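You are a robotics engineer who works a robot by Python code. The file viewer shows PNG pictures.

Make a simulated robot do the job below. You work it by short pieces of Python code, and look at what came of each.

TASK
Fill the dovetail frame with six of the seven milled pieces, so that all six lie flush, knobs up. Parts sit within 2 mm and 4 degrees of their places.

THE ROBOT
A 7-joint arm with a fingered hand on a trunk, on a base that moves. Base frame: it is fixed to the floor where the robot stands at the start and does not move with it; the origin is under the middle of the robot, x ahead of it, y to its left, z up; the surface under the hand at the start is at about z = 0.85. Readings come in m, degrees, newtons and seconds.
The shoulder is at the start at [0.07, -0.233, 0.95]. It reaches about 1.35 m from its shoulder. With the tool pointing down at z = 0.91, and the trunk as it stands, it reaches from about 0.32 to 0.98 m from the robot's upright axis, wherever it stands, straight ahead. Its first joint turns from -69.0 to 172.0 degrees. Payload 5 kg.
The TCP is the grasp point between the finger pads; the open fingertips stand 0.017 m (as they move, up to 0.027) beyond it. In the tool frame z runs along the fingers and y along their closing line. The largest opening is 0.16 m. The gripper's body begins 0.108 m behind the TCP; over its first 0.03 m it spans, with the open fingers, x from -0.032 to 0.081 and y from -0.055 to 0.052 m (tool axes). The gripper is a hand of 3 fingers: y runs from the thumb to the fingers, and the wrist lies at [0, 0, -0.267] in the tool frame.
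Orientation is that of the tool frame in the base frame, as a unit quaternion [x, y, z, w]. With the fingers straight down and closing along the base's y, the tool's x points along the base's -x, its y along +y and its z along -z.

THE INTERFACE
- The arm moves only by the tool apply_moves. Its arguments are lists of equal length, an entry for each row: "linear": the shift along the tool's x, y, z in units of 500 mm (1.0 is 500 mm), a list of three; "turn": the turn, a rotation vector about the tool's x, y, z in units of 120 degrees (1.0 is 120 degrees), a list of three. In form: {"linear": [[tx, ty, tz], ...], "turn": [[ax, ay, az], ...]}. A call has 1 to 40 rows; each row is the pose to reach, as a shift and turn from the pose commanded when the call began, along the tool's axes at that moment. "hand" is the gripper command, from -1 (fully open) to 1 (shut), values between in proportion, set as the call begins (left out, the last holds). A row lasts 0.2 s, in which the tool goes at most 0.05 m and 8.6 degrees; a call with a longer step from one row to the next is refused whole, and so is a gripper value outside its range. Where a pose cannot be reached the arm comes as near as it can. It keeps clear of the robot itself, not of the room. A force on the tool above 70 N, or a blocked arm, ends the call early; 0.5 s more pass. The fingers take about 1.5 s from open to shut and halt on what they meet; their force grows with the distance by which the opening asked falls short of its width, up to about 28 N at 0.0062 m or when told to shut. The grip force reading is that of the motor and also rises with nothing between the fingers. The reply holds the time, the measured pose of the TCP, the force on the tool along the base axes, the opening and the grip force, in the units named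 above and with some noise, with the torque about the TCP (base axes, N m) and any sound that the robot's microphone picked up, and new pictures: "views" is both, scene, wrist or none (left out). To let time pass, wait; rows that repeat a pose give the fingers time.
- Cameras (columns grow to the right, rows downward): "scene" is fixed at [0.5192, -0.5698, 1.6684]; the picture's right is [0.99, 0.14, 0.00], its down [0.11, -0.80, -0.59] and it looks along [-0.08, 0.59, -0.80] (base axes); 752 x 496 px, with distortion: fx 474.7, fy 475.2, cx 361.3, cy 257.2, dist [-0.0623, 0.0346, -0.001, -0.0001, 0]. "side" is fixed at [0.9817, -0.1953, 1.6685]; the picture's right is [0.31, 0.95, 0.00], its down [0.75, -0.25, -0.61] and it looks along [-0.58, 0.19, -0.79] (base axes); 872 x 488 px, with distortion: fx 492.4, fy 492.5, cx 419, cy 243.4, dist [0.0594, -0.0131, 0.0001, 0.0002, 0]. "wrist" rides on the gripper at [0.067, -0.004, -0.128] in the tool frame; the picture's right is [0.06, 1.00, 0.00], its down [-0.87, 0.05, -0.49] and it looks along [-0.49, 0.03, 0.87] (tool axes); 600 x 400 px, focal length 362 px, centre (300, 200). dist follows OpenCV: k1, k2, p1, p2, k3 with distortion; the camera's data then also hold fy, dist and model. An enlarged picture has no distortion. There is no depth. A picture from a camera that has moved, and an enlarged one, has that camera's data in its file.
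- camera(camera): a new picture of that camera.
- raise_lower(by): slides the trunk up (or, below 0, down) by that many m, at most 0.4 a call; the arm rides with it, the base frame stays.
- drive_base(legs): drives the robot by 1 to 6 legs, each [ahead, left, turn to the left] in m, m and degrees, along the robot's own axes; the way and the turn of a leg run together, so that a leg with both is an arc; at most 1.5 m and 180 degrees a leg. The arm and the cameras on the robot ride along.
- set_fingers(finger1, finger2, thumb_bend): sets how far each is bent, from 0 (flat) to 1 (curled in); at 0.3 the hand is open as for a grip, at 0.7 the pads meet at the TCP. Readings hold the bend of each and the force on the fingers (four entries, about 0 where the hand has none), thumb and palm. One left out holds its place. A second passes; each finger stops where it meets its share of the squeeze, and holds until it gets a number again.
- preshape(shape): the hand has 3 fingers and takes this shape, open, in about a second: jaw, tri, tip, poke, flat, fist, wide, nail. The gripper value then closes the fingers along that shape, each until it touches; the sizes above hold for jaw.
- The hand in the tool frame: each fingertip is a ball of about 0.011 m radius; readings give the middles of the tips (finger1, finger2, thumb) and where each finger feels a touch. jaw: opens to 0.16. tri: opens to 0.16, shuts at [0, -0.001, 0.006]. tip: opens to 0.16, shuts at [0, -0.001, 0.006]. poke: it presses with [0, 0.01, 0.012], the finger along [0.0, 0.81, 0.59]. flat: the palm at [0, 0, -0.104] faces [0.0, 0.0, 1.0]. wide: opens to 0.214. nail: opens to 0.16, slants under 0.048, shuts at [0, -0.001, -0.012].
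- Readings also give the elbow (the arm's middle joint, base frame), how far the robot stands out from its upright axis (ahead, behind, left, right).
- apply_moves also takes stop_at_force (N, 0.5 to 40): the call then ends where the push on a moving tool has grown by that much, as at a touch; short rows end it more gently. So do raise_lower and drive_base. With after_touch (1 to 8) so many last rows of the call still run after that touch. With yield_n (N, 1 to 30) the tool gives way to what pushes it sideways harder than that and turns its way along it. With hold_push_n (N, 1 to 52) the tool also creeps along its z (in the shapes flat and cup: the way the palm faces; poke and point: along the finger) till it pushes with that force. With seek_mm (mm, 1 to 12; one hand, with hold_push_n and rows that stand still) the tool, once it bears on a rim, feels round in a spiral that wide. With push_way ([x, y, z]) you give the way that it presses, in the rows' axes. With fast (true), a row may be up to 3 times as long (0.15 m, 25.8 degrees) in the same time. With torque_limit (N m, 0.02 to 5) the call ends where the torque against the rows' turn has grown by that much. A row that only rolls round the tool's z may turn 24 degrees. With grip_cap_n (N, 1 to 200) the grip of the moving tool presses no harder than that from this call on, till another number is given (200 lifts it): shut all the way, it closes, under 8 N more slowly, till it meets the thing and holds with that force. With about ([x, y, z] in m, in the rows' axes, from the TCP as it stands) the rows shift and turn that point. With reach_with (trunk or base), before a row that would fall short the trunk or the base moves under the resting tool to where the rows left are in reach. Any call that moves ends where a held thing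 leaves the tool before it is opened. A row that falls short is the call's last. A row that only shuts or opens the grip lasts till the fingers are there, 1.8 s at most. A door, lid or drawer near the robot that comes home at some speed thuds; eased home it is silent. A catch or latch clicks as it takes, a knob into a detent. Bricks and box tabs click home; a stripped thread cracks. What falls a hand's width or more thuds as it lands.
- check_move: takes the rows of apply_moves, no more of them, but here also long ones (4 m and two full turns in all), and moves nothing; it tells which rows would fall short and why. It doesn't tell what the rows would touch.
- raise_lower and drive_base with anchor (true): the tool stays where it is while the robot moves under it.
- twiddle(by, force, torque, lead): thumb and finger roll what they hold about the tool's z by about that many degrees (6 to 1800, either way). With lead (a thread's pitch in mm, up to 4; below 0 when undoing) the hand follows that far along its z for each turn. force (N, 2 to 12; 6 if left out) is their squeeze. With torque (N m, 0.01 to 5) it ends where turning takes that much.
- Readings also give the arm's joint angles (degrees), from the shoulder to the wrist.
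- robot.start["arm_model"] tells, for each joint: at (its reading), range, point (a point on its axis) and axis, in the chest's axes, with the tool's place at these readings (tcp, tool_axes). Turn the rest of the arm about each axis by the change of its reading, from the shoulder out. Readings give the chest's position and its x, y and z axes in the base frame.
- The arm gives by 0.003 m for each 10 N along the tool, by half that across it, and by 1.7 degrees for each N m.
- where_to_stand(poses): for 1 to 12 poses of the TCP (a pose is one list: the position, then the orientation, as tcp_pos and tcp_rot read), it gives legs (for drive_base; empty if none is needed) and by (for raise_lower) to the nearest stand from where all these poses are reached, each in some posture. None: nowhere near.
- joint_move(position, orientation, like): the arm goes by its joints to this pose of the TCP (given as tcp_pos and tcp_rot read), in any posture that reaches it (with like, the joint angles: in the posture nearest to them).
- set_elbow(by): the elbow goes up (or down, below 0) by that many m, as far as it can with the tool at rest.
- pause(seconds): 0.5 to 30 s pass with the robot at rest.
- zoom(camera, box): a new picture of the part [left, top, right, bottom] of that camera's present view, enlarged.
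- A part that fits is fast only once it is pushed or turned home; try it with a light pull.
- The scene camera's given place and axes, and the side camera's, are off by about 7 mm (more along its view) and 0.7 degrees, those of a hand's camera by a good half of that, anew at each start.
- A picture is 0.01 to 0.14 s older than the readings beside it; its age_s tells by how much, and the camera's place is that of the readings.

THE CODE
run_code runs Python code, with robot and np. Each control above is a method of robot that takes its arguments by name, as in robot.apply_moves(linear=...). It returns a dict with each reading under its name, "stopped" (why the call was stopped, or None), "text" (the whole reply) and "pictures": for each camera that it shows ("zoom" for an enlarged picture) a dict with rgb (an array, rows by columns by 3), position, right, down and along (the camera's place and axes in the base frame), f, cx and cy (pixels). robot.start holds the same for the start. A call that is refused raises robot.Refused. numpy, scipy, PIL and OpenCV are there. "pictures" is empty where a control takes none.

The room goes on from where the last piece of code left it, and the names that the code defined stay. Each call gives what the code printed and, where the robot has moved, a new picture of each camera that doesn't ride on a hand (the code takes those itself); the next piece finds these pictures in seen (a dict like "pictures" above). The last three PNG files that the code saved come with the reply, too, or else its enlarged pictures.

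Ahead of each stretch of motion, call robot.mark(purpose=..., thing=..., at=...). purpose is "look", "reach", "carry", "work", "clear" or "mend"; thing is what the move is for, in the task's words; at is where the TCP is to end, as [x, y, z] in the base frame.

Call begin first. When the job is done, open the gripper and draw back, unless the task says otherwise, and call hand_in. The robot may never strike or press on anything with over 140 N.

Request:
begin()

```text
The code runs in /workdir/runs/start0.
clock: 0.0
tcp_pos: [0.7833, 0.0791, 1.1576]
tcp_rot: [0.0, 1.0, 0.0, -0.002]
wrist_force: [-0.2, 0.1, 0.2]
ft_torque: [-0.03, -0.03, -0.01]
gripper_width: 0.1599
gripper_force: 0.0
shape: jaw
bend: [0.3, 0.3, 0.3]
finger forces: [0.1, 0.0, 0.0, 0.1, 0.0, 0.0]
fingertips: [[0.0154, 0.0896, 0.0073], [-0.0151, 0.0905, 0.0073], [-0.0002, -0.0917, 0.0043]]
joint angles: [150.6, -12.2, -146.1, 59.9, -82.1, 82.9, 43.2]
elbow: [0.3667, -0.0949, 1.4082]
trunk travel left (down, up): [-0.34, 0.6]
robot x, y, heading: [-0.0014, -0.0011, -0.0]
stands out: [0.84, 0.28, 0.28, 0.316]
chest position: [0.003, -0.0013, 0.9499]
chest axes: [[1.0, 0.0, -0.004], [0.0, 1.0, 0.0008], [0.004, -0.0008, 1.0]]
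at 0 s; pictures: scene, side
```

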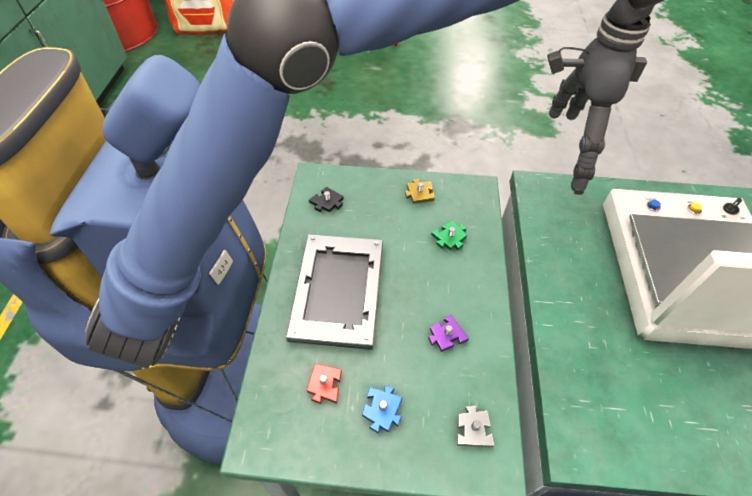

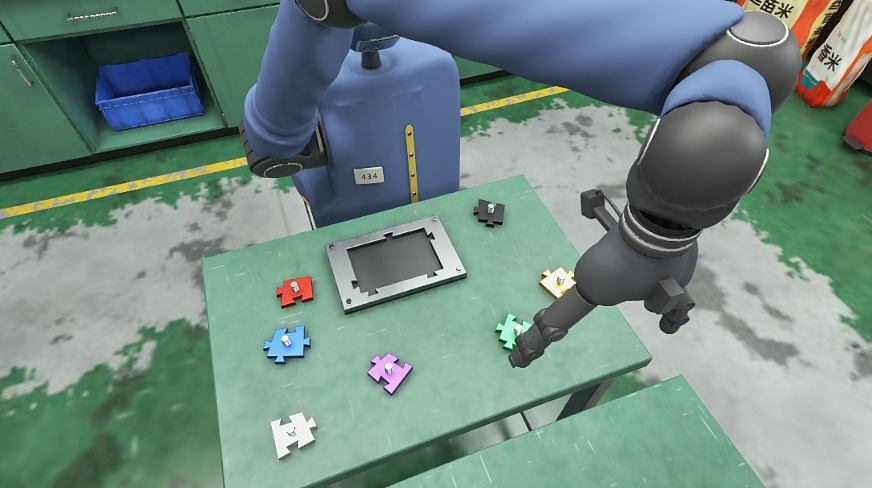

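```python
import numpy as np, cv2, json
from PIL import Image
print(robot.start.keys())
print(robot.start['arm_model'])
for k,v in robot.start['pictures'].items():
    print(k,{a:b for a,b in v.items() if a!='rgb'})
z1=robot.zoom(camera='scene',box=[275,225,400,355])
print(z1['text'])
z2=robot.zoom(camera='side',box=[320,200,475,320])
for z in (z1,z2):
    p=z['pictures']['zoom']; print({a:b for a,b in p.items() if a!='rgb'},p['rgb'].shape)
```

```text
dict_keys(['stopped', 'text', 'clock', 'tcp_pos', 'tcp_rot', 'wrist_force', 'ft_torque', 'gripper_width', 'gripper_force', 'shape', 'bend', 'finger forces', 'fingertips', 'joint angles', 'elbow', 'trunk travel left (down, up)', 'robot x, y, heading', 'stands out', 'chest position', 'chest axes', 'pictures', 'arm_model'])
{'at': [150.58, -12.21, -146.1, 59.94, -82.08, 82.86, 43.16], 'range': [[-66.0, 170.0], [-23.0, 147.0], [-147.0, 147.0], [2.0, 144.0], [-84.0, 84.0], [-115.0, 115.0], [-172.0, 172.0]], 'point': [[0.0662, -0.1445, 0.0009], [0.0662, -0.2324, 0.001], [0.1464, -0.1967, 0.1447], [0.3589, -0.0927, 0.461], [0.7081, 0.149, 0.4931], [0.7721, 0.0808, 0.4819], [0.7725, 0.0807, 0.4269]], 'axis': [[0.0, -1.0, 0.0008], [0.8731, -0.0004, -0.4876], [0.4766, 0.2122, 0.8531], [-0.5725, 0.8113, 0.118], [0.0782, -0.0892, 0.9929], [0.7295, 0.684, 0.0039], [0.0068, -0.0015, -1.0]], 'slides': [False, False, False, False, False, False, False], 'tcp': [0.7739, 0.0804, 0.2152], 'tool_axes': [[-1.0, 0.0001, -0.0068], [0.0001, 1.0, -0.0015], [0.0068, -0.0015, -1.0]]}
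scene {'position': array([ 0.5192, -0.5698,  1.6684]), 'right': array([0.9903, 0.1392, 0.    ]), 'down': array([ 0.1119, -0.7959, -0.595 ]), 'along': array([-0.0828,  0.5892, -0.8037]), 'f': 474.7, 'cx': 361.3, 'cy': 257.2, 'fy': 475.2, 'dist': array([-0.0623,  0.0346, -0.001 , -0.0001,  0.    ]), 'model': 'radial', 'age_s': 0.121}
wrist {'position': array([0.7171, 0.0753, 1.2855]), 'right': array([-6.36e-02,  9.98e-01, -4.00e-04]), 'down': array([0.8692, 0.0556, 0.4914]), 'along': array([ 0.4905,  0.0309, -0.8709]), 'f': 361.7, 'cx': 300.0, 'cy': 200.0, 'age_s': 0.047}
side {'position': array([ 0.9817, -0.1953,  1.6685]), 'right': array([0.3111, 0.9504, 0.    ]), 'down': array([ 0.75  , -0.2455, -0.6141]), 'along': array([-0.5836,  0.1911, -0.7892]), 'f': 492.4, 'cx': 419.0, 'cy': 243.4, 'fy': 492.5, 'dist': array([ 0.0594, -0.0131,  0.0001,  0.0002,  0.    ]), 'model': 'radial', 'age_s': 0.073}
3.81 times; it has an f, cx and cy of its own
{'position': array([ 0.5192, -0.5698,  1.6684]), 'right': array([0.9903, 0.1392, 0.    ]), 'down': array([ 0.1119, -0.7959, -0.595 ]), 'along': array([-0.0828,  0.5892, -0.8037]), 'f': 1808.6, 'cx': 467.2, 'cy': 122.8, 'age_s': 0.121} (497, 752, 3)
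{'position': array([ 0.9817, -0.1953,  1.6685]), 'right': array([0.3111, 0.9504, 0.    ]), 'down': array([ 0.75  , -0.2455, -0.6141]), 'along': array([-0.5836,  0.1911, -0.7892]), 'f': 2002.2, 'cx': 522.9, 'cy': 176.1, 'age_s': 0.073} (487, 872, 3)
at 0 s; pictures: 002_zoom.png, 003_zoom.png
```

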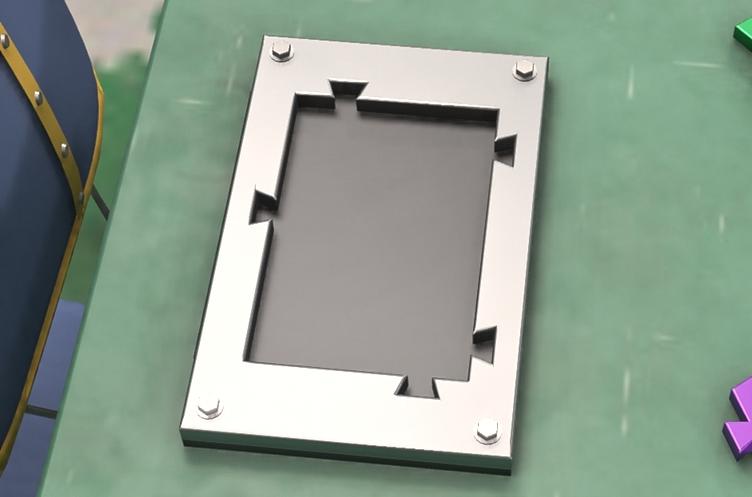

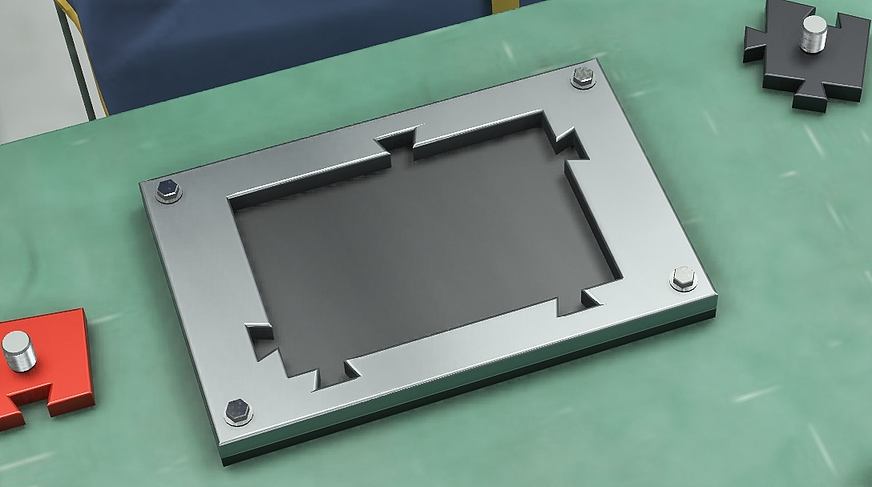

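```python
import os
def camof(p): return {k:(np.array(v) if not isinstance(v,str) else v) for k,v in p.items()}
def proj(c,P):
    P=np.asarray(P,float); d=P-c['position']
    x=d@c['right']; y=d@c['down']; z=d@c['along']
    x=x/z;y=y/z
    if 'dist' in c:
        k1,k2,p1,p2,k3=c['dist']; r2=x*x+y*y
        g=1+k1*r2+k2*r2*r2+k3*r2**3
        x,y=x*g+2*p1*x*y+p2*(r2+2*x*x), y*g+p1*(r2+2*y*y)+2*p2*x*y
    return np.stack([c['cx']+c['f']*x, c['cy']+c.get('fy',c['f'])*y],-1)
def ray(c,uv):
    uv=np.asarray(uv,float)
    x=(uv[...,0]-c['cx'])/c['f']; y=(uv[...,1]-c['cy'])/c.get('fy',c['f'])
    if 'dist' in c:
        k1,k2,p1,p2,k3=c['dist']; x0,y0=x.copy(),y.copy()
        for i in range(20):
            r2=x*x+y*y; g=1+k1*r2+k2*r2*r2+k3*r2**3
            x=(x0-2*p1*x*y-p2*(r2+2*x*x))/g; y=(y0-p1*(r2+2*y*y)-2*p2*x*y)/g
    d=x[...,None]*c['right']+y[...,None]*c['down']+c['along']
    return d/np.linalg.norm(d,axis=-1,keepdims=True)
def onz(c,uv,z):
    d=ray(c,uv); t=(z-c['position'][2])/d[...,2]
    return c['position']+t[...,None]*d
def tri(obs):
    A=np.zeros((3,3));b=np.zeros(3)
    for c,uv in obs:
        d=ray(c,uv);M=np.eye(3)-np.outer(d,d);A+=M;b+=M@c['position']
    P=np.linalg.solve(A,b)
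    return P,[np.round(proj(c,P)-uv,1) for c,uv in obs]
def rect(c,cen,half,z,res=0.0002):
    # top view: right = +x, up = +y
    hx,hy=(half,half) if np.isscalar(half) else half
    xs=np.arange(-hx,hx,res)+cen[0]; ys=cen[1]-np.arange(-hy,hy,res)
    X,Y=np.meshgrid(xs,ys); P=np.stack([X,Y,np.full_like(X,z)],-1)
    uv=proj(c,P).astype(np.float32)
    return cv2.remap(c['rgb'],uv[...,0],uv[...,1],cv2.INTER_CUBIC)
def save(name,im): Image.fromarray(np.asarray(im).astype(np.uint8)).save(name)
S0=robot.start['pictures']
px={'black':((326,198),(490,211)),'yellow':((420,189),(559,282)),'green':((450,234),(515,332)),'purple':((448,332),(389,371)),'red':((323,381),(294,290)),'blue':((383,407),(287,343)),'white':((476,427),(293,435))}
Z={}
for n,(a,b) in px.items():
    za=robot.zoom(camera='scene',box=[a[0]-62,a[1]-41,a[0]+63,a[1]+41])['pictures']['zoom']
    zb=robot.zoom(camera='side',box=[b[0]-72,b[1]-40,b[0]+73,b[1]+41])['pictures']['zoom']
    Z[n]=(za,zb)
    print(n,tri([(S0['scene'],np.array(a,float)),(S0['side'],np.array(b,float))]),za['f'],zb['f'])
Z['frame']=(z1['pictures']['zoom'],z2['pictures']['zoom'])
for pa,pb in [((265,36),(597,59)),((548,57),(717,293)),((511,457),(219,445)),((181,428),(140,183))]:
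    print(tri([(Z['frame'][0],np.array(pa,float)),(Z['frame'][1],np.array(pb,float))]))
def crop(p,s=170):
    h,w=p['rgb'].shape[:2]; return p['rgb'][h//2-s:h//2+s,w//2-s:w//2+s]
save('a.png',np.vstack([np.hstack([crop(Z[n][i]) for n in ['black','yellow','green','purple']]) for i in (0,1)]))
save('b.png',np.vstack([np.hstack([crop(Z[n][i]) for n in ['red','blue','white']]) for i in (0,1)]))
save('w.png',S0['wrist']['rgb'])
```

```text
black (array([0.33086928, 0.18709591, 0.84692602]), [array([1. , 2.2]), array([ 1.1, -2.3])]) 2842.3 2965.4
yellow (array([0.54975915, 0.24081195, 0.85247049]), [array([1.3, 2.6]), array([ 1.6, -3.2])]) 2836.5 2971.4
green (array([0.62462275, 0.11042008, 0.85457976]), [array([1.4, 2.6]), array([ 1.6, -3.2])]) 2830.8 2971.4
purple (array([ 0.62736271, -0.13158547,  0.85577513]), [array([1.4, 2.2]), array([ 1.5, -2.5])]) 2823.1 2973.4
red (array([ 0.40922737, -0.26114642,  0.85519813]), [array([1.4, 2.6]), array([ 1.5, -2.3])]) 2825.9 2968.4
blue (array([ 0.51994249, -0.29202596,  0.85612249]), [array([1. , 1.8]), array([ 1.2, -1.7])]) 2814.4 2971.4
white (array([ 0.68161893, -0.30576575,  0.85471576]), [array([1.7, 2.5]), array([ 1.9, -2.7])]) 2766.4 2995.2
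(array([0.31326631, 0.06741189, 0.85578396]), [array([2.9, 6. ]), array([ 3.1, -6.4])])
(array([0.47749861, 0.07227053, 0.85837181]), [array([3.4, 6.7]), array([ 4. , -7.8])])
(array([ 0.48782375, -0.17973183,  0.86148849]), [array([3.9, 6.9]), array([ 4.4, -7.1])])
(array([ 0.32351137, -0.18465787,  0.85862854]), [array([2.6, 5.1]), array([ 2.8, -4.8])])
at 0 s; pictures: a.png, b.png, w.png
```

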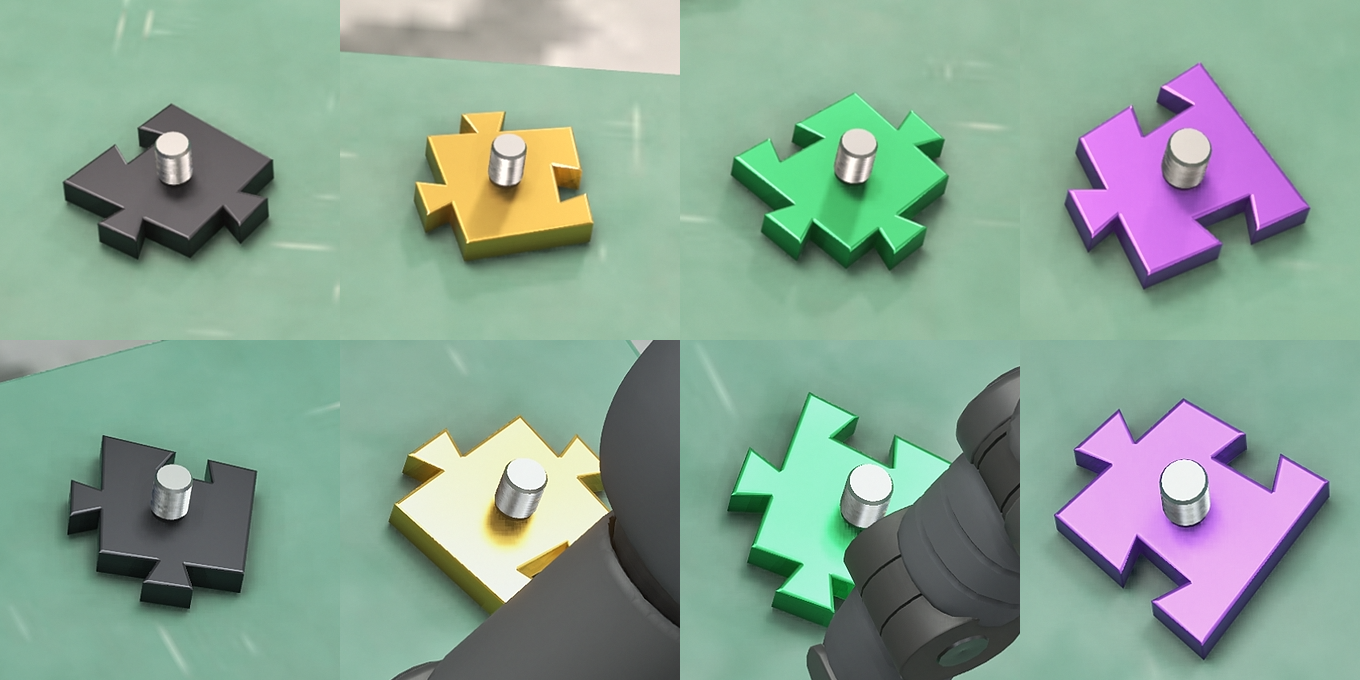

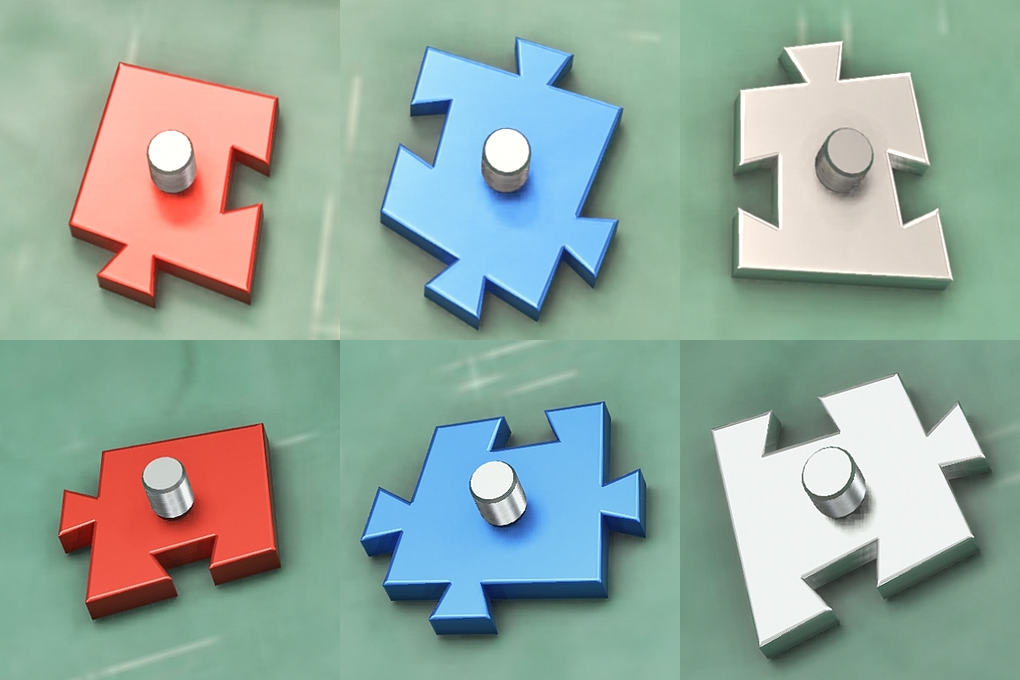

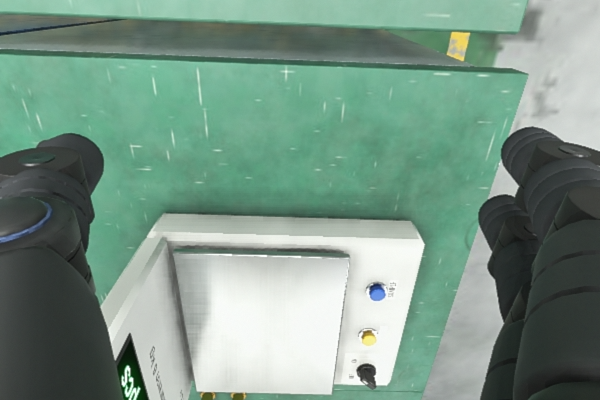

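```python
def uncrop(p,xy,col,row,s=170):
    h,w=p['rgb'].shape[:2]
    xy=np.array(xy,float)
    return xy-[col*2*s,row*2*s]+[w//2-s,h//2-s]
# top outline points, scene view (clockwise in picture)
pts_scene={
'black':(0,[(171,104),(273,160),(239,190),(267,199),(240,227),(225,204),(190,238),(143,217),(138,240),(99,224),(123,207),(64,181),(117,145),(127,162),(162,138),(138,129)]),
'yellow':(1,[(430,138),(475,134),(461,114),(504,112),(494,132),(572,127),(579,169),(552,164),(556,202),(585,195),(592,222),(468,243),(452,201),(428,215),(416,183),(446,185)]),
'green':(2,[(855,94),(891,127),(912,111),(943,139),(907,144),(947,174),(896,216),(925,229),(893,255),(880,229),(851,252),(811,223),(798,245),(763,218),(791,208),(731,163),(767,140),(780,160),(824,134),(796,126)]),
'purple':(3,[(1200,64),(1309,207),(1256,227),(1251,195),(1192,222),(1222,243),(1147,273),(1118,213),(1089,236),(1067,191),(1107,188),(1077,142),(1132,106),(1143,136),(1193,105),(1160,88)]),
'red':(0,[(120,63),(278,98),(270,162),(233,146),(222,212),(262,204),(250,290),(155,256),(153,293),(99,273),(127,246),(70,224)]),
'blue':(1,[(427,46),(521,75),(516,38),(572,55),(548,84),(623,108),(579,216),(618,220),(596,277),(565,246),(539,307),(485,277),(478,317),(426,286),(459,260),(381,213),(399,145),(434,166),(451,100),(412,102)]),
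'white':(2,[(740,90),(807,83),(784,47),(842,42),(837,80),(912,73),(929,164),(888,151),(903,227),(939,209),(952,280),(735,267),(738,209),(778,228),(778,153),(740,166)]),
}
SP={n:uncrop(Z[n][0],p,c,0) for n,(c,p) in pts_scene.items()}
for n,(pa,pb,c) in {'black':((171,104),(256,471),0),'purple':((1309,207),(1204,645),3),'red':((120,63),(263,424),0),'blue':((427,46),(604,403),1),'white':((952,280),(760,645),2)}.items():
    print(n,tri([(Z[n][0],uncrop(Z[n][0],pa,c,0)),(Z[n][1],uncrop(Z[n][1],pb,c,1))]))
ims=[]
for n in px:
    P=onz(Z[n][0],SP[n],0.848); c=P.mean(0)
    ims.append(rect(Z[n][0],c,0.055,0.848,0.00033))
ims.append(ims[0]*0)
save('a.png',np.vstack([np.hstack(ims[:4]),np.hstack(ims[4:])]))
save('b.png',np.hstack([rect(Z['frame'][i],(0.4,-0.056),(0.1,0.14),0.858,0.00033) for i in (0,1)]))
```

```text
black (array([0.32472682, 0.22505503, 0.84671618]), [array([ 5. , 11.1]), array([  5.6, -11.8])])
purple (array([ 0.66710665, -0.13815968,  0.85366017]), [array([ 8., 12.]), array([  8.4, -14. ])])
red (array([ 0.38618136, -0.22659246,  0.85160871]), [array([4.5, 8.6]), array([ 4.8, -7.6])])
blue (array([ 0.49236581, -0.25780535,  0.85341574]), [array([ 5.9, 10.4]), array([ 6.4, -9.6])])
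white (array([ 0.71050178, -0.33266764,  0.8571041 ]), [array([ 8.7, 12. ]), array([  9.5, -13. ])])
at 0 s; pictures: a.png, b.png
```

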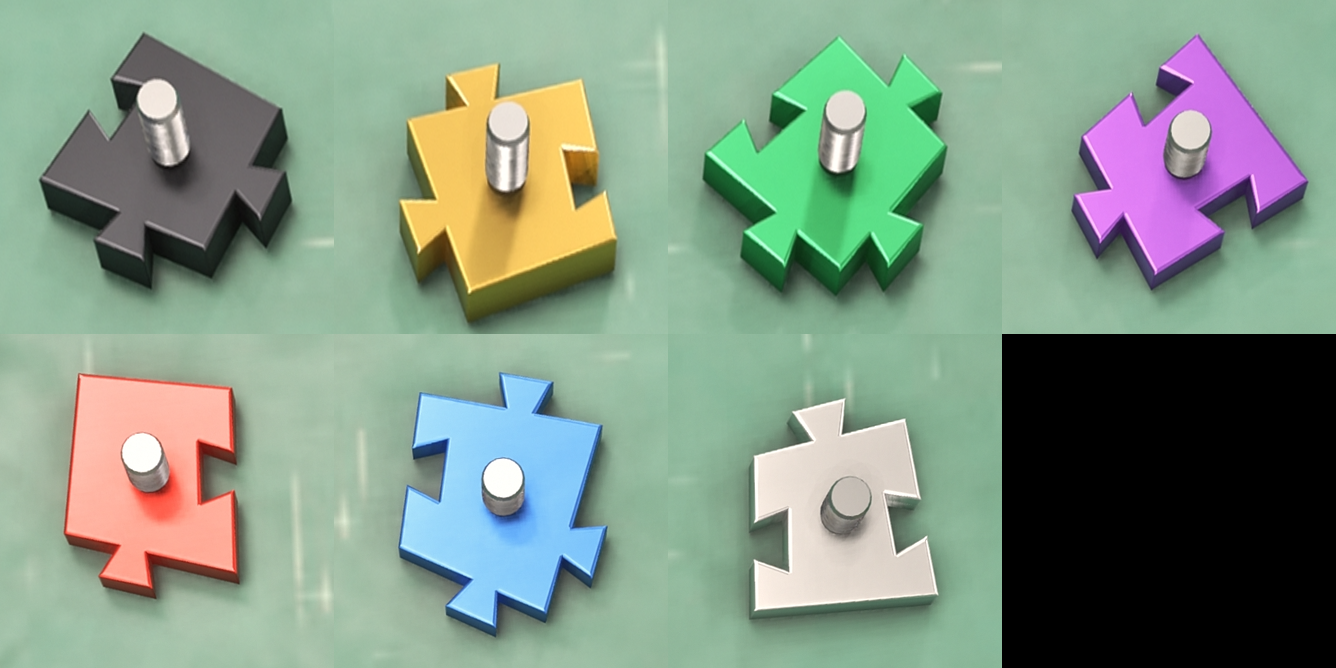

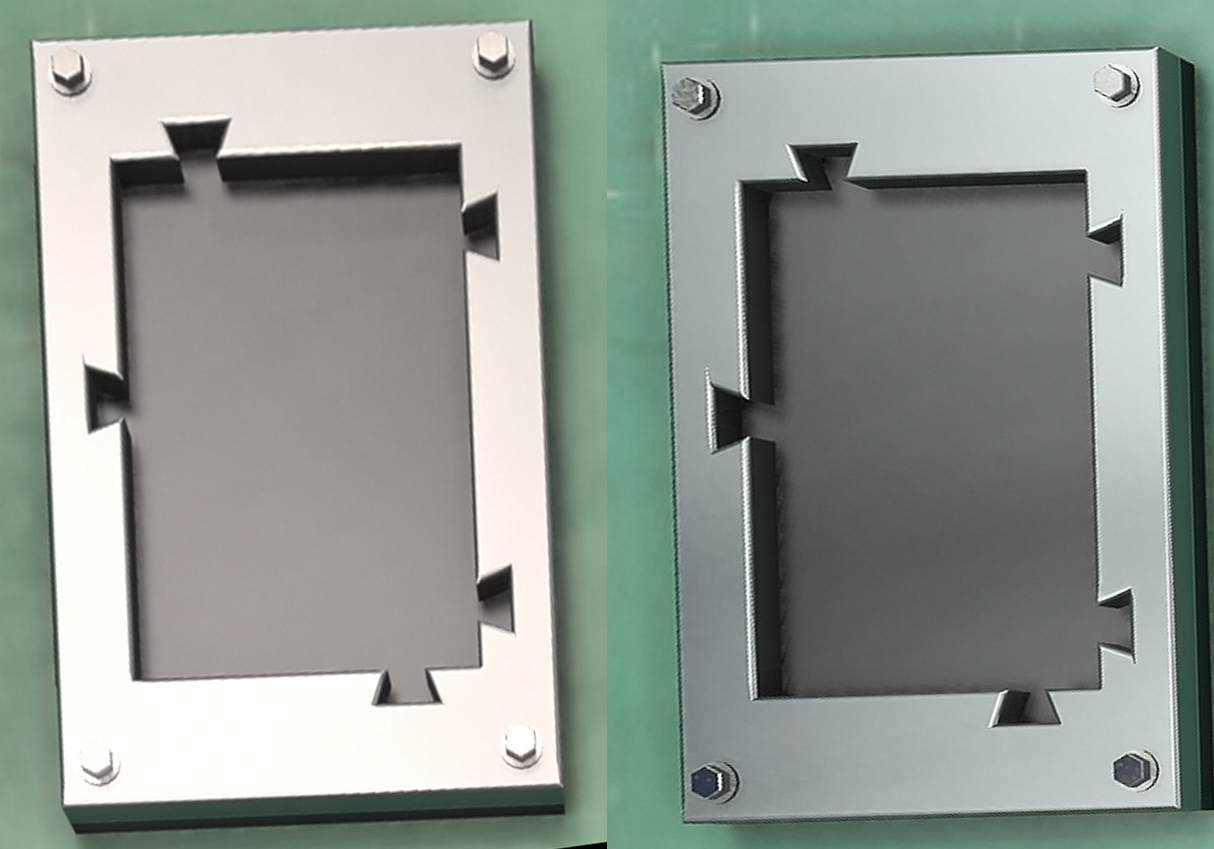

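```python
corner_idx={'black':[0,1,6,11],'yellow':[0,5,10,11],'green':[0,5,10,15],'purple':[0,1,6,11],'red':[0,1,6,11],'blue':[0,5,10,15],'white':[0,5,10,11]}
PW={}
for n in px:
    P=onz(Z[n][0],SP[n],0.848)[:,:2]*1000; PW[n]=P
    ci=corner_idx[n]; print(n)
    for k in range(4):
        i,j=ci[k],ci[(k+1)%4]
        a,b=P[i],P[j]; L=np.linalg.norm(b-a); u=(b-a)/L; nn=np.array([-u[1],u[0]])
        prev=P[ci[k-1]]-a; ang=np.degrees(np.arccos(prev@u/np.linalg.norm(prev)))
        mid=[(round((P[m%len(P)]-a)@u,1),round((P[m%len(P)]-a)@nn,1)) for m in range(i+1,j if j>i else j+len(P))]
        print('  corner angle %.1f  L %.1f dir %.1f'%(ang,L,np.degrees(np.arctan2(u[1],u[0]))),[(float(a),float(b)) for a,b in mid])
fr_scene=np.array([(295,94),(335,97),(329,80),(364,82),(356,98),(499,109),(496,141),(516,135),(513,166),(495,162),(475,333),(496,326),(492,363),(473,356),(470,381),(433,379),(439,399),(395,394),(406,376),(243,360),(272,219),(249,225),(256,190),(277,199)],float)
FW=onz(Z['frame'][0],fr_scene,0.854)[:,:2]*1000
P=FW;ci=[0,5,14,19]
for k in range(4):
        i,j=ci[k],ci[(k+1)%4]
        a,b=P[i],P[j]; L=np.linalg.norm(b-a); u=(b-a)/L; nn=np.array([-u[1],u[0]])
        prev=P[ci[k-1]]-a; ang=np.degrees(np.arccos(prev@u/np.linalg.norm(prev)))
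        mid=[(round((P[m%len(P)]-a)@u,1),round((P[m%len(P)]-a)@nn,1)) for m in range(i+1,j if j>i else j+len(P))]
        print('  corner angle %.1f  L %.1f dir %.1f'%(ang,L,np.degrees(np.arctan2(u[1],u[0]))),[(float(a),float(b)) for a,b in mid])
```

```text
black
  corner angle 96.9  L 52.1 dir -28.6 []
  corner angle 89.7  L 52.1 dir -118.9 [(20.8, -0.7), (18.0, 11.1), (35.9, 11.9), (30.0, -0.4)]
  corner angle 96.2  L 59.2 dir 157.3 [(21.8, 0.1), (16.8, 11.2), (34.5, 12.0), (31.5, -0.3)]
  corner angle 77.2  L 58.6 dir 54.5 [(27.9, -0.9), (24.2, -10.5), (42.9, -11.1), (39.8, -0.5)]
yellow
  corner angle 84.9  L 58.7 dir 14.2 [(18.6, 0.3), (14.9, 12.3), (32.6, 11.5), (26.5, 0.6)]
  corner angle 87.3  L 53.3 dir -78.5 [(23.9, -0.7), (20.4, -11.2), (41.5, -12.7), (38.4, -0.5)]
  corner angle 99.3  L 51.2 dir -159.2 []
  corner angle 88.5  L 59.4 dir 109.3 [(23.4, 0.3), (17.8, 11.6), (35.9, 11.9), (32.4, 0.4)]
green
  corner angle 93.1  L 49.5 dir -44.8 [(20.2, -0.6), (19.3, 11.3), (36.4, 10.9), (29.9, -1.7)]
  corner angle 95.4  L 54.4 dir -129.4 [(29.4, 0.2), (26.2, 11.4), (44.1, 11.3), (38.4, 0.2)]
  corner angle 91.1  L 58.3 dir 141.7 [(18.9, 0.2), (15.5, 11.6), (32.7, 11.3), (28.6, 0.2)]
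  corner angle 80.4  L 60.8 dir 42.1 [(18.4, 1.1), (16.1, -9.2), (38.1, -8.7), (31.9, 0.3)]
purple
  corner angle 85.2  L 59.9 dir -53.0 []
  corner angle 83.9  L 59.0 dir -149.0 [(19.2, -0.5), (15.0, -11.0), (37.2, -10.0), (32.0, 0.2)]
  corner angle 88.3  L 49.8 dir 119.3 [(22.1, -0.9), (18.2, 11.3), (35.1, 10.9), (31.3, -1.6)]
  corner angle 102.5  L 52.1 dir 41.8 [(23.3, 0.3), (19.3, -10.3), (40.2, -10.5), (35.3, 0.4)]
red
  corner angle 90.0  L 50.5 dir -5.1 []
  corner angle 96.7  L 60.3 dir -88.4 [(20.6, 0.4), (16.8, -11.5), (37.7, -11.7), (33.9, -0.2)]
  corner angle 76.2  L 58.0 dir 167.8 [(30.3, 0.2), (26.5, 10.7), (43.8, 10.7), (39.3, 0.3)]
  corner angle 97.1  L 52.7 dir 84.9 []
blue
  corner angle 87.3  L 61.2 dir -10.2 [(29.5, 0.2), (24.8, 10.8), (42.3, 10.9), (37.9, 0.1)]
  corner angle 83.2  L 63.9 dir -107.0 [(35.2, 0.4), (31.4, 11.1), (49.2, 11.5), (44.9, 0.1)]
  corner angle 84.3  L 52.4 dir 157.3 [(17.4, 0.5), (13.6, 11.3), (30.7, 11.4), (26.2, 0.1)]
  corner angle 105.2  L 52.1 dir 82.5 [(20.7, 0.2), (17.4, -11.3), (38.0, -11.2), (34.3, -0.1)]
white
  corner angle 104.2  L 52.0 dir 13.6 [(20.2, 0.1), (15.9, 11.3), (33.5, 11.1), (29.3, 0.1)]
  corner angle 86.3  L 59.0 dir -80.1 [(26.6, -0.2), (22.5, -11.4), (44.0, -11.1), (39.3, 0.2)]
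  corner angle 84.8  L 61.4 dir -175.3 []
  corner angle 84.7  L 50.9 dir 89.4 [(16.3, -0.4), (12.7, -11.9), (34.1, -11.5), (28.7, -0.6)]
  corner angle 90.4  L 116.0 dir 2.7 [(22.9, -0.0), (17.8, 11.7), (37.9, 12.1), (34.8, 0.3)]
  corner angle 89.8  L 173.2 dir -87.5 [(22.3, 0.2), (17.2, 11.0), (38.4, 11.0), (36.6, 0.9), (145.3, -0.1), (140.1, 10.4), (161.9, 10.2), (158.8, 0.2)]
  corner angle 89.5  L 116.5 dir -177.9 [(18.8, 0.8), (14.5, 11.8), (36.9, 11.3), (32.6, 0.5)]
  corner angle 90.3  L 171.9 dir 92.4 [(86.7, -0.8), (81.7, 10.9), (104.6, 11.0), (99.8, -1.4)]
at 0 s; pictures: none, as the robot has not moved
```

```python
from scipy.spatial.transform import Rotation as Rot
from scipy.optimize import least_squares
def big(im,k): return cv2.resize(im,None,fx=k,fy=k,interpolation=cv2.INTER_CUBIC)
save('a.png',np.hstack([big(crop(Z['purple'][0],130),2.5),big(crop(Z['purple'][1],130),2.5)]))
save('b.png',np.hstack([big(crop(Z['black'][0],130),2.5),big(crop(Z['black'][1],130),2.5)]))
AM=robot.start['arm_model']
def fk(q,chest=None):
    T=np.eye(4); 
    for i in range(7):
        a=np.array(AM['axis'][i]);a=a/np.linalg.norm(a);p=np.array(AM['point'][i])
        R=Rot.from_rotvec(a*np.radians(q[i]-AM['at'][i])).as_matrix()
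        Ti=np.eye(4);Ti[:3,:3]=R;Ti[:3,3]=p-R@p
        T=T@Ti
    p=T[:3,:3]@np.array(AM['tcp'])+T[:3,3]; R=T[:3,:3]@np.array(AM['tool_axes']).T
    return p+np.array([0.003,-0.0013,0.9499]),R
print(fk(AM['at']))
R0=np.array([[-1,0,0],[0,1,0],[0,0,-1.]])
def Rz(d): return Rot.from_euler('z',d,degrees=True).as_matrix()
def Ryaw(d): return Rz(d)@R0
def rows_for(poses,p0,Rc):
    lin=[];tr=[]
    for p,R in poses:
        lin.append((Rc.T@(np.array(p)-p0)/0.5).tolist()); tr.append((Rot.from_matrix(Rc.T@R).as_rotvec(degrees=True)/120).tolist())
    return lin,tr
p0=np.array(robot.start['tcp_pos'])
for tgt in [(0.625,0.11),(0.43,-0.115),(0.37,-0.115),(0.365,0.0),(0.33,0.19),(0.52,-0.29)]:
  for yaw in (-150,-90,0,90,150):
    lin,tr=rows_for([((tgt[0],tgt[1],0.95),Ryaw(yaw)),((tgt[0],tgt[1],0.87),Ryaw(yaw))],p0,R0)
    r=robot.check_move(linear=lin,turn=tr)
    print(tgt,yaw,r['text'][:300].replace('\n',' | '))
```

```text
(array([0.7769, 0.0791, 1.1651]), array([[-1.0e+00,  1.0e-04,  6.8e-03],
       [ 1.0e-04,  1.0e+00, -1.5e-03],
       [-6.8e-03, -1.5e-03, -1.0e+00]]))
(0.625, 0.11) -150 would fall short: row 1, 2 (row 1: joint 5, 7 at its end (1 is at the shoulder); short by 0.094 m and 53.0 degrees; another posture of the arm reaches the last pose; with reach_with the robot looks for a place from which the rows are in reach) | fingertips at the last pose, as now bent (base frame): [
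(0.625, 0.11) -90 would fall short: row 1, 2 (row 1: joint 5, 7 at its end (1 is at the shoulder); short by 0.015 m and 5.0 degrees; another posture of the arm reaches the last pose; with reach_with the robot looks for a place from which the rows are in reach) | fingertips at the last pose, as now bent (base frame): [[
(0.625, 0.11) 0 every row is in reach | fingertips at the last pose, as now bent (base frame): [[0.609, 0.2, 0.864], [0.639, 0.2, 0.864], [0.624, 0.018, 0.866]]
(0.625, 0.11) 90 every row is in reach | fingertips at the last pose, as now bent (base frame): [[0.534, 0.095, 0.864], [0.534, 0.125, 0.864], [0.716, 0.11, 0.866]]
(0.625, 0.11) 150 every row is in reach | fingertips at the last pose, as now bent (base frame): [[0.592, 0.025, 0.864], [0.566, 0.04, 0.864], [0.67, 0.19, 0.866]]
(0.43, -0.115) -150 would fall short: row 1, 2 (row 1: joint 5, 7 at its end (1 is at the shoulder); short by 0.182 m and 60.0 degrees; another posture of the arm reaches the last pose; with reach_with the robot looks for a place from which the rows are in reach) | fingertips at the last pose, as now bent (base frame): [
(0.43, -0.115) -90 would fall short: row 1, 2 (row 1: joint 5, 7 at its end (1 is at the shoulder); short by 0.065 m and 13.0 degrees; another posture of the arm reaches the last pose; with reach_with the robot looks for a place from which the rows are in reach) | fingertips at the last pose, as now bent (base frame): [
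(0.43, -0.115) 0 every row is in reach | fingertips at the last pose, as now bent (base frame): [[0.414, -0.025, 0.864], [0.444, -0.025, 0.864], [0.429, -0.207, 0.867]]
(0.43, -0.115) 90 every row is in reach | fingertips at the last pose, as now bent (base frame): [[0.339, -0.13, 0.864], [0.339, -0.1, 0.864], [0.521, -0.115, 0.866]]
(0.43, -0.115) 150 every row is in reach | fingertips at the last pose, as now bent (base frame): [[0.397, -0.2, 0.865], [0.371, -0.185, 0.864], [0.475, -0.035, 0.866]]
(0.37, -0.115) -150 would fall short: row 1, 2 (row 1: joint 5, 7 at its end (1 is at the shoulder); short by 0.212 m and 63.0 degrees; the last pose is in reach with the trunk moved by -0.1 m; with reach_with the robot looks for a place from which the rows are in reach) | fingertips at the last pose, as now bent (base f
(0.37, -0.115) -90 would fall short: row 1, 2 (row 1: joint 7 at its end (1 is at the shoulder); short by 0.095 m and 17.0 degrees; the last pose is in reach with the trunk moved by -0.1 m; with reach_with the robot looks for a place from which the rows are in reach) | fingertips at the last pose, as now bent (base fram
(0.37, -0.115) 0 would fall short: row 2 (row 2: joint 4 at its end (1 is at the shoulder); short by 0.067 m and 0.0 degrees; the last pose is in reach with the trunk moved by -0.1 m; with reach_with the robot looks for a place from which the rows are in reach) | fingertips at the last pose, as now bent (base frame): 
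(0.37, -0.115) 90 would fall short: row 2 (row 2: joint 4 at its end (1 is at the shoulder); short by 0.067 m and 0.0 degrees; the last pose is in reach with the trunk moved by -0.1 m; with reach_with the robot looks for a place from which the rows are in reach) | fingertips at the last pose, as now bent (base frame): 
(0.37, -0.115) 150 would fall short: row 2 (row 2: joint 1, 4 at its end (1 is at the shoulder); short by 0.061 m and 0.0 degrees; the last pose is in reach with the trunk moved by -0.1 m; with reach_with the robot looks for a place from which the rows are in reach) | fingertips at the last pose, as now bent (base frame
(0.365, 0.0) -150 would fall short: row 1, 2 (row 1: joint 5, 7 at its end (1 is at the shoulder); short by 0.21 m and 66.0 degrees; another posture of the arm reaches the last pose; with reach_with the robot looks for a place from which the rows are in reach) | fingertips at the last pose, as now bent (base frame): [[
(0.365, 0.0) -90 would fall short: row 1, 2 (row 1: joint 5, 7 at its end (1 is at the shoulder); short by 0.111 m and 21.0 degrees; another posture of the arm reaches the last pose; with reach_with the robot looks for a place from which the rows are in reach) | fingertips at the last pose, as now bent (base frame): [
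(0.365, 0.0) 0 every row is in reach | fingertips at the last pose, as now bent (base frame): [[0.349, 0.09, 0.864], [0.379, 0.09, 0.864], [0.364, -0.092, 0.866]]
(0.365, 0.0) 90 every row is in reach | fingertips at the last pose, as now bent (base frame): [[0.274, -0.015, 0.864], [0.274, 0.015, 0.864], [0.456, 0.0, 0.866]]
(0.365, 0.0) 150 every row is in reach | fingertips at the last pose, as now bent (base frame): [[0.332, -0.085, 0.864], [0.306, -0.07, 0.864], [0.41, 0.08, 0.866]]
(0.33, 0.19) -150 would fall short: row 1, 2 (row 1: joint 5, 7 at its end (1 is at the shoulder); short by 0.24 m and 71.0 degrees; another posture of the arm reaches the last pose; with reach_with the robot looks for a place from which the rows are in reach) | fingertips at the last pose, as now bent (base frame): [[
(0.33, 0.19) -90 would fall short: row 1, 2 (row 1: joint 5, 7 at its end (1 is at the shoulder); short by 0.145 m and 26.0 degrees; another posture of the arm reaches the last pose; with reach_with the robot looks for a place from which the rows are in reach) | fingertips at the last pose, as now bent (base frame): [
(0.33, 0.19) 0 every row is in reach | fingertips at the last pose, as now bent (base frame): [[0.314, 0.28, 0.864], [0.344, 0.28, 0.864], [0.329, 0.098, 0.866]]
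(0.33, 0.19) 90 every row is in reach | fingertips at the last pose, as now bent (base frame): [[0.239, 0.175, 0.864], [0.239, 0.205, 0.864], [0.421, 0.19, 0.866]]
(0.33, 0.19) 150 every row is in reach | fingertips at the last pose, as now bent (base frame): [[0.297, 0.105, 0.864], [0.271, 0.12, 0.864], [0.375, 0.27, 0.866]]
(0.52, -0.29) -150 would fall short: row 1, 2 (row 1: joint 5, 7 at its end (1 is at the shoulder); short by 0.157 m and 48.0 degrees; another posture of the arm reaches the last pose; with reach_with the robot looks for a place from which the rows are in reach) | fingertips at the last pose, as now bent (base frame): [
(0.52, -0.29) -90 every row is in reach | fingertips at the last pose, as now bent (base frame): [[0.609, -0.275, 0.865], [0.609, -0.305, 0.865], [0.427, -0.29, 0.867]]
(0.52, -0.29) 0 every row is in reach | fingertips at the last pose, as now bent (base frame): [[0.504, -0.2, 0.864], [0.534, -0.2, 0.864], [0.519, -0.382, 0.867]]
(0.52, -0.29) 90 every row is in reach | fingertips at the last pose, as now bent (base frame): [[0.429, -0.305, 0.865], [0.429, -0.275, 0.865], [0.611, -0.29, 0.867]]
(0.52, -0.29) 150 every row is in reach | fingertips at the last pose, as now bent (base frame): [[0.487, -0.375, 0.865], [0.461, -0.36, 0.865], [0.565, -0.21, 0.866]]
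at 0 s; pictures: scene, side, a.png, b.png
```

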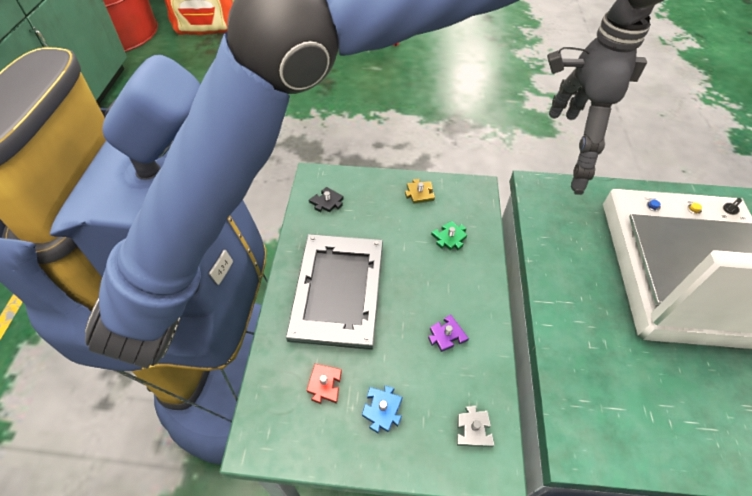

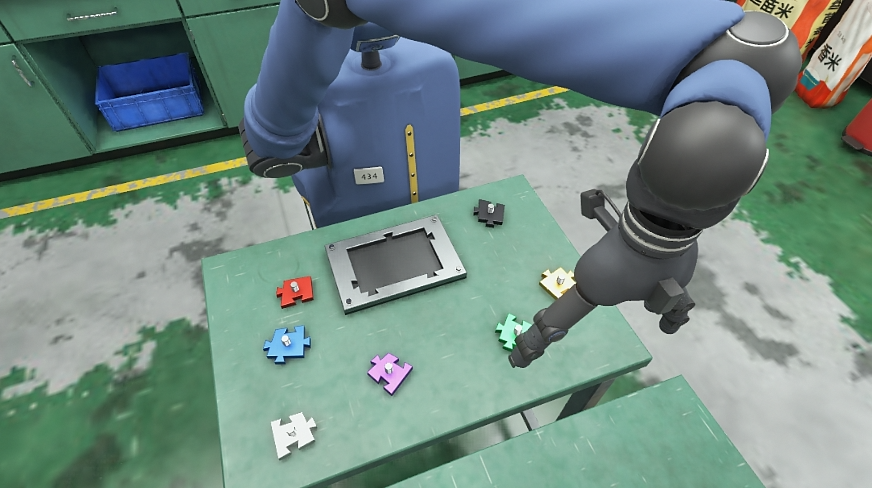

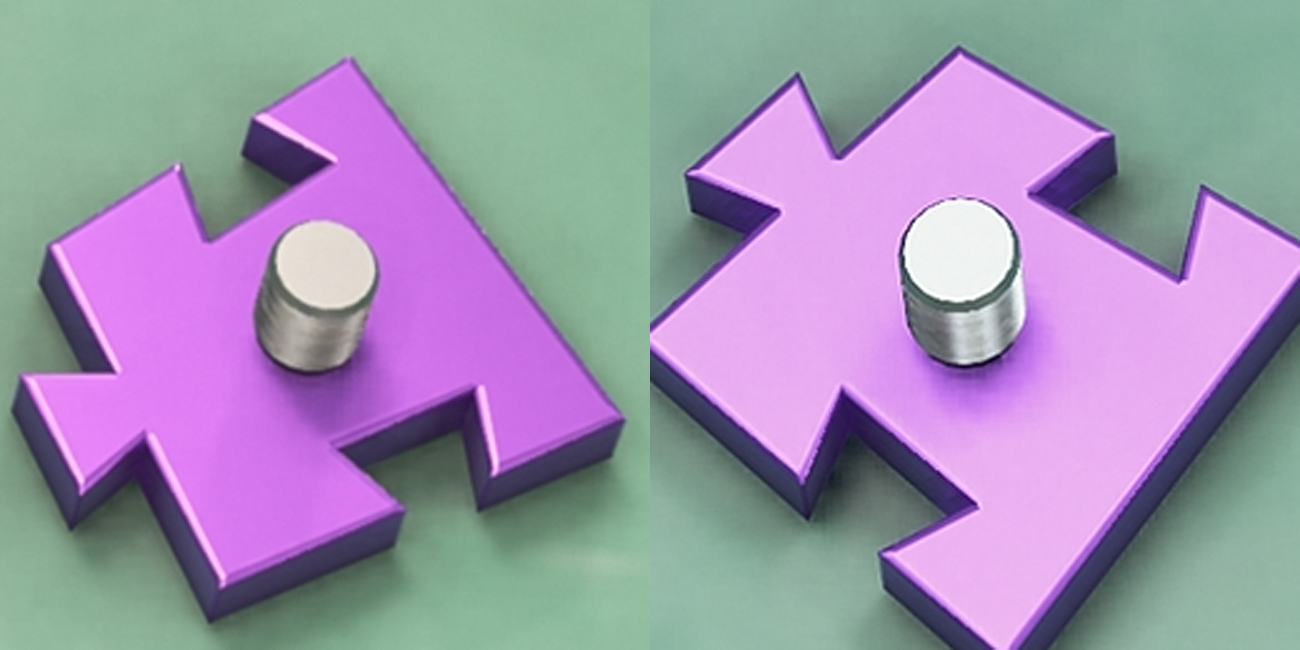

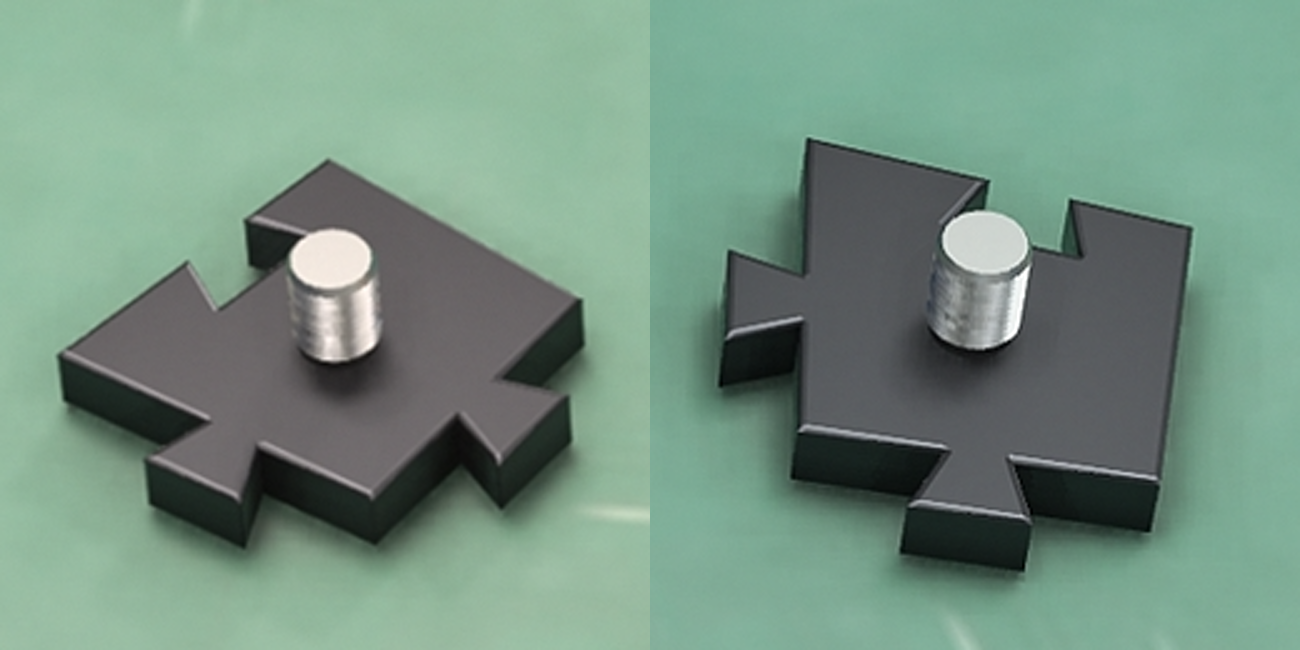

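```python
print('floor behind', onz(S0['side'],np.array([[200,150.],[240,135],[470,80],[100,163]]),0.0))
plan={'green':((0.625,0.105),0,(0.437,-0.112),42),'black':((0.331,0.185),42,(0.43,0.004),73),'yellow':((0.55,0.24),90,(0.372,0.0),-18),
'white':((0.682,-0.306),-18,(0.433,-0.055),70),'blue':((0.52,-0.292),140,(0.375,-0.057),-20),'red':((0.409,-0.261),-20,(0.376,-0.115),77)}
poses=[]
for n,(a,ya,b,yb) in plan.items():
    poses.append([a[0],a[1],0.87]+Rot.from_matrix(Ryaw(ya)).as_quat().tolist())
    poses.append([b[0],b[1],0.875]+Rot.from_matrix(Ryaw(yb)).as_quat().tolist())
print(robot.where_to_stand(poses=poses)['text'])
rng=np.array(AM['range'])
def ik(p,R,q0,off):
    def f(q):
        pp,RR=fk(q); 
        m=np.maximum(0,np.abs(q-rng.mean(1))-(rng[:,1]-rng[:,0])/2+20)
        return np.r_[(pp+off-p)*1000,Rot.from_matrix(RR@R.T).as_rotvec(degrees=True)*5,m*0.02,(q-q0)*0.002]
    s=least_squares(f,np.clip(q0,rng[:,0]+.1,rng[:,1]-.1),bounds=(rng[:,0],rng[:,1]))
    return s.x,np.linalg.norm(s.fun[:6])
for off in ([0,0,-0.1],[-0.1,0,0],[-0.15,0,0],[-0.2,0,0]):
    print(off); q=np.array(AM['at'])
    for n,(a,ya,b,yb) in plan.items():
        for pp,yy in ((a,ya),(b,yb)):
            q,e=ik(np.array([pp[0],pp[1],0.87]),Ryaw(yy),q,np.array(off))
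            print('  ',n,yy,np.round(q),round(e,1),'margin',np.round(np.min(np.minimum(q-rng[:,0],rng[:,1]-q))))
```

```text
floor behind [[-1.14846946e+00 -6.41717106e-01  0.00000000e+00]
 [-1.20543104e+00 -4.43596049e-01 -2.22044605e-16]
 [-1.28930561e+00  8.55950192e-01  2.22044605e-16]
 [-1.19208531e+00 -1.09295285e+00  0.00000000e+00]]
legs: []
by: -0.1
[0, 0, -0.1]
   green 0 [ 144.    9. -114.  103.  -63.   49.   94.] 0.0 margin 21.0
   green 42 [ 154.   36. -108.  135.  -67.   51.   58.] 0.0 margin 9.0
   black 42 [147.   7. -89. 123. -56.  49.  92.] 0.0 margin 21.0
   black 73 [147.  25. -99. 130. -64.  49.  39.] 0.0 margin 14.0
   yellow 90 [ 145.   -1. -108.  100.  -59.   51.   17.] 0.0 margin 22.0
   yellow -18 [146.  27. -91. 135. -64.  51. 139.] 0.0 margin 9.0
   white -18 [ 152.   36. -137.  106.  -76.   44.   73.] 0.0 margin 8.0
   white 70 [ 151.   31. -104.  133.  -65.   50.   37.] 0.0 margin 11.0
   blue 140 [ 162.   46. -131.  127.  -78.   46.  -72.] 0.0 margin 6.0
   blue -20 [150.  33. -96. 138. -64.  53. 135.] 0.0 margin 6.0
   red -20 [ 164.   51. -118.  139.  -80.   53.  101.] 0.0 margin 4.0
   red 77 [ 153.   39. -100.  140.  -67.   54.   32.] 0.0 margin 4.0
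[-0.1, 0, 0]
   green 0 [ 135.    6. -121.   95.  -60.   43.   88.] 0.0 margin 24.0
   green 42 [ 144.   33. -118.  130.  -64.   37.   53.] 0.0 margin 14.0
   black 42 [139.   4. -99. 121. -57.  38.  83.] 0.0 margin 23.0
   black 73 [ 139.   22. -110.  126.  -62.   37.   32.] 0.0 margin 18.0
   yellow 90 [ 134.   -4. -112.   93.  -62.   43.    9.] 0.0 margin 19.0
   yellow -18 [ 138.   24. -103.  132.  -64.   37.  130.] 0.0 margin 12.0
   white -18 [ 138.   34. -135.   97.  -72.   37.   70.] 0.0 margin 12.0
   white 70 [ 141.   28. -113.  128.  -64.   37.   30.] 0.0 margin 16.0
   blue 140 [ 148.   43. -134.  120.  -72.   35.  -73.] 0.0 margin 12.0
   blue -20 [ 141.   30. -107.  135.  -64.   37.  127.] 0.0 margin 9.0
   red -20 [ 154.   47. -129.  135.  -70.   37.  100.] 0.0 margin 9.0
   red 77 [ 145.   35. -113.  137.  -64.   38.   25.] 0.0 margin 7.0
[-0.15, 0, 0]
   green 0 [ 133.    3. -124.   87.  -62.   45.   82.] 0.0 margin 22.0
   green 42 [ 147.   28. -127.  124.  -58.   38.   48.] 0.0 margin 20.0
   black 42 [ 141.    4. -106.  117.  -52.   40.   78.] 0.0 margin 27.0
   black 73 [ 145.   17. -123.  120.  -52.   39.   28.] 0.0 margin 24.0
   yellow 90 [ 132.   -5. -115.   86.  -64.   44.    2.] 0.0 margin 18.0
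   yellow -18 [ 138.   23. -108.  127.  -64.   36.  123.] 0.0 margin 17.0
   white -18 [ 135.   31. -136.   88.  -73.   38.   66.] 0.0 margin 11.0
   white 70 [ 143.   25. -120.  122.  -60.   37.   25.] 0.0 margin 22.0
   blue 140 [ 145.   40. -134.  114.  -71.   35.  -77.] 0.0 margin 13.0
   blue -20 [ 140.   28. -112.  129.  -64.   37.  121.] 0.0 margin 15.0
   red -20 [ 151.   44. -131.  129.  -70.   36.   96.] 0.0 margin 14.0
   red 77 [ 144.   33. -117.  131.  -64.   37.   19.] 0.0 margin 13.0
[-0.2, 0, 0]
   green 0 [ 131.    0. -126.   79.  -63.   47.   76.] 0.0 margin 21.0
   green 42 [ 144.   27. -127.  118.  -60.   38.   43.] 0.0 margin 20.0
   black 42 [ 139.    4. -108.  112.  -56.   40.   71.] 0.0 margin 27.0
   black 73 [ 143.   16. -124.  114.  -54.   40.   22.] 0.0 margin 23.0
   yellow 90 [ 131.   -8. -119.   78.  -64.   47.   -4.] 0.0 margin 15.0
   yellow -18 [ 138.   22. -112.  121.  -64.   36.  117.] 0.0 margin 20.0
   white -18 [ 132.   26. -137.   79.  -74.   41.   61.] 0.0 margin 10.0
   white 70 [ 141.   23. -123.  116.  -60.   38.   20.] 0.0 margin 24.0
   blue 140 [ 142.   37. -134.  107.  -71.   35.  -81.] 0.0 margin 13.0
   blue -20 [ 140.   27. -116.  123.  -64.   36.  115.] 0.0 margin 20.0
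   red -20 [ 148.   41. -132.  122.  -70.   35.   91.] 0.0 margin 14.0
   red 77 [ 146.   30. -125.  125.  -60.   37.   14.] 0.0 margin 19.0
at 0 s; pictures: scene, side
```

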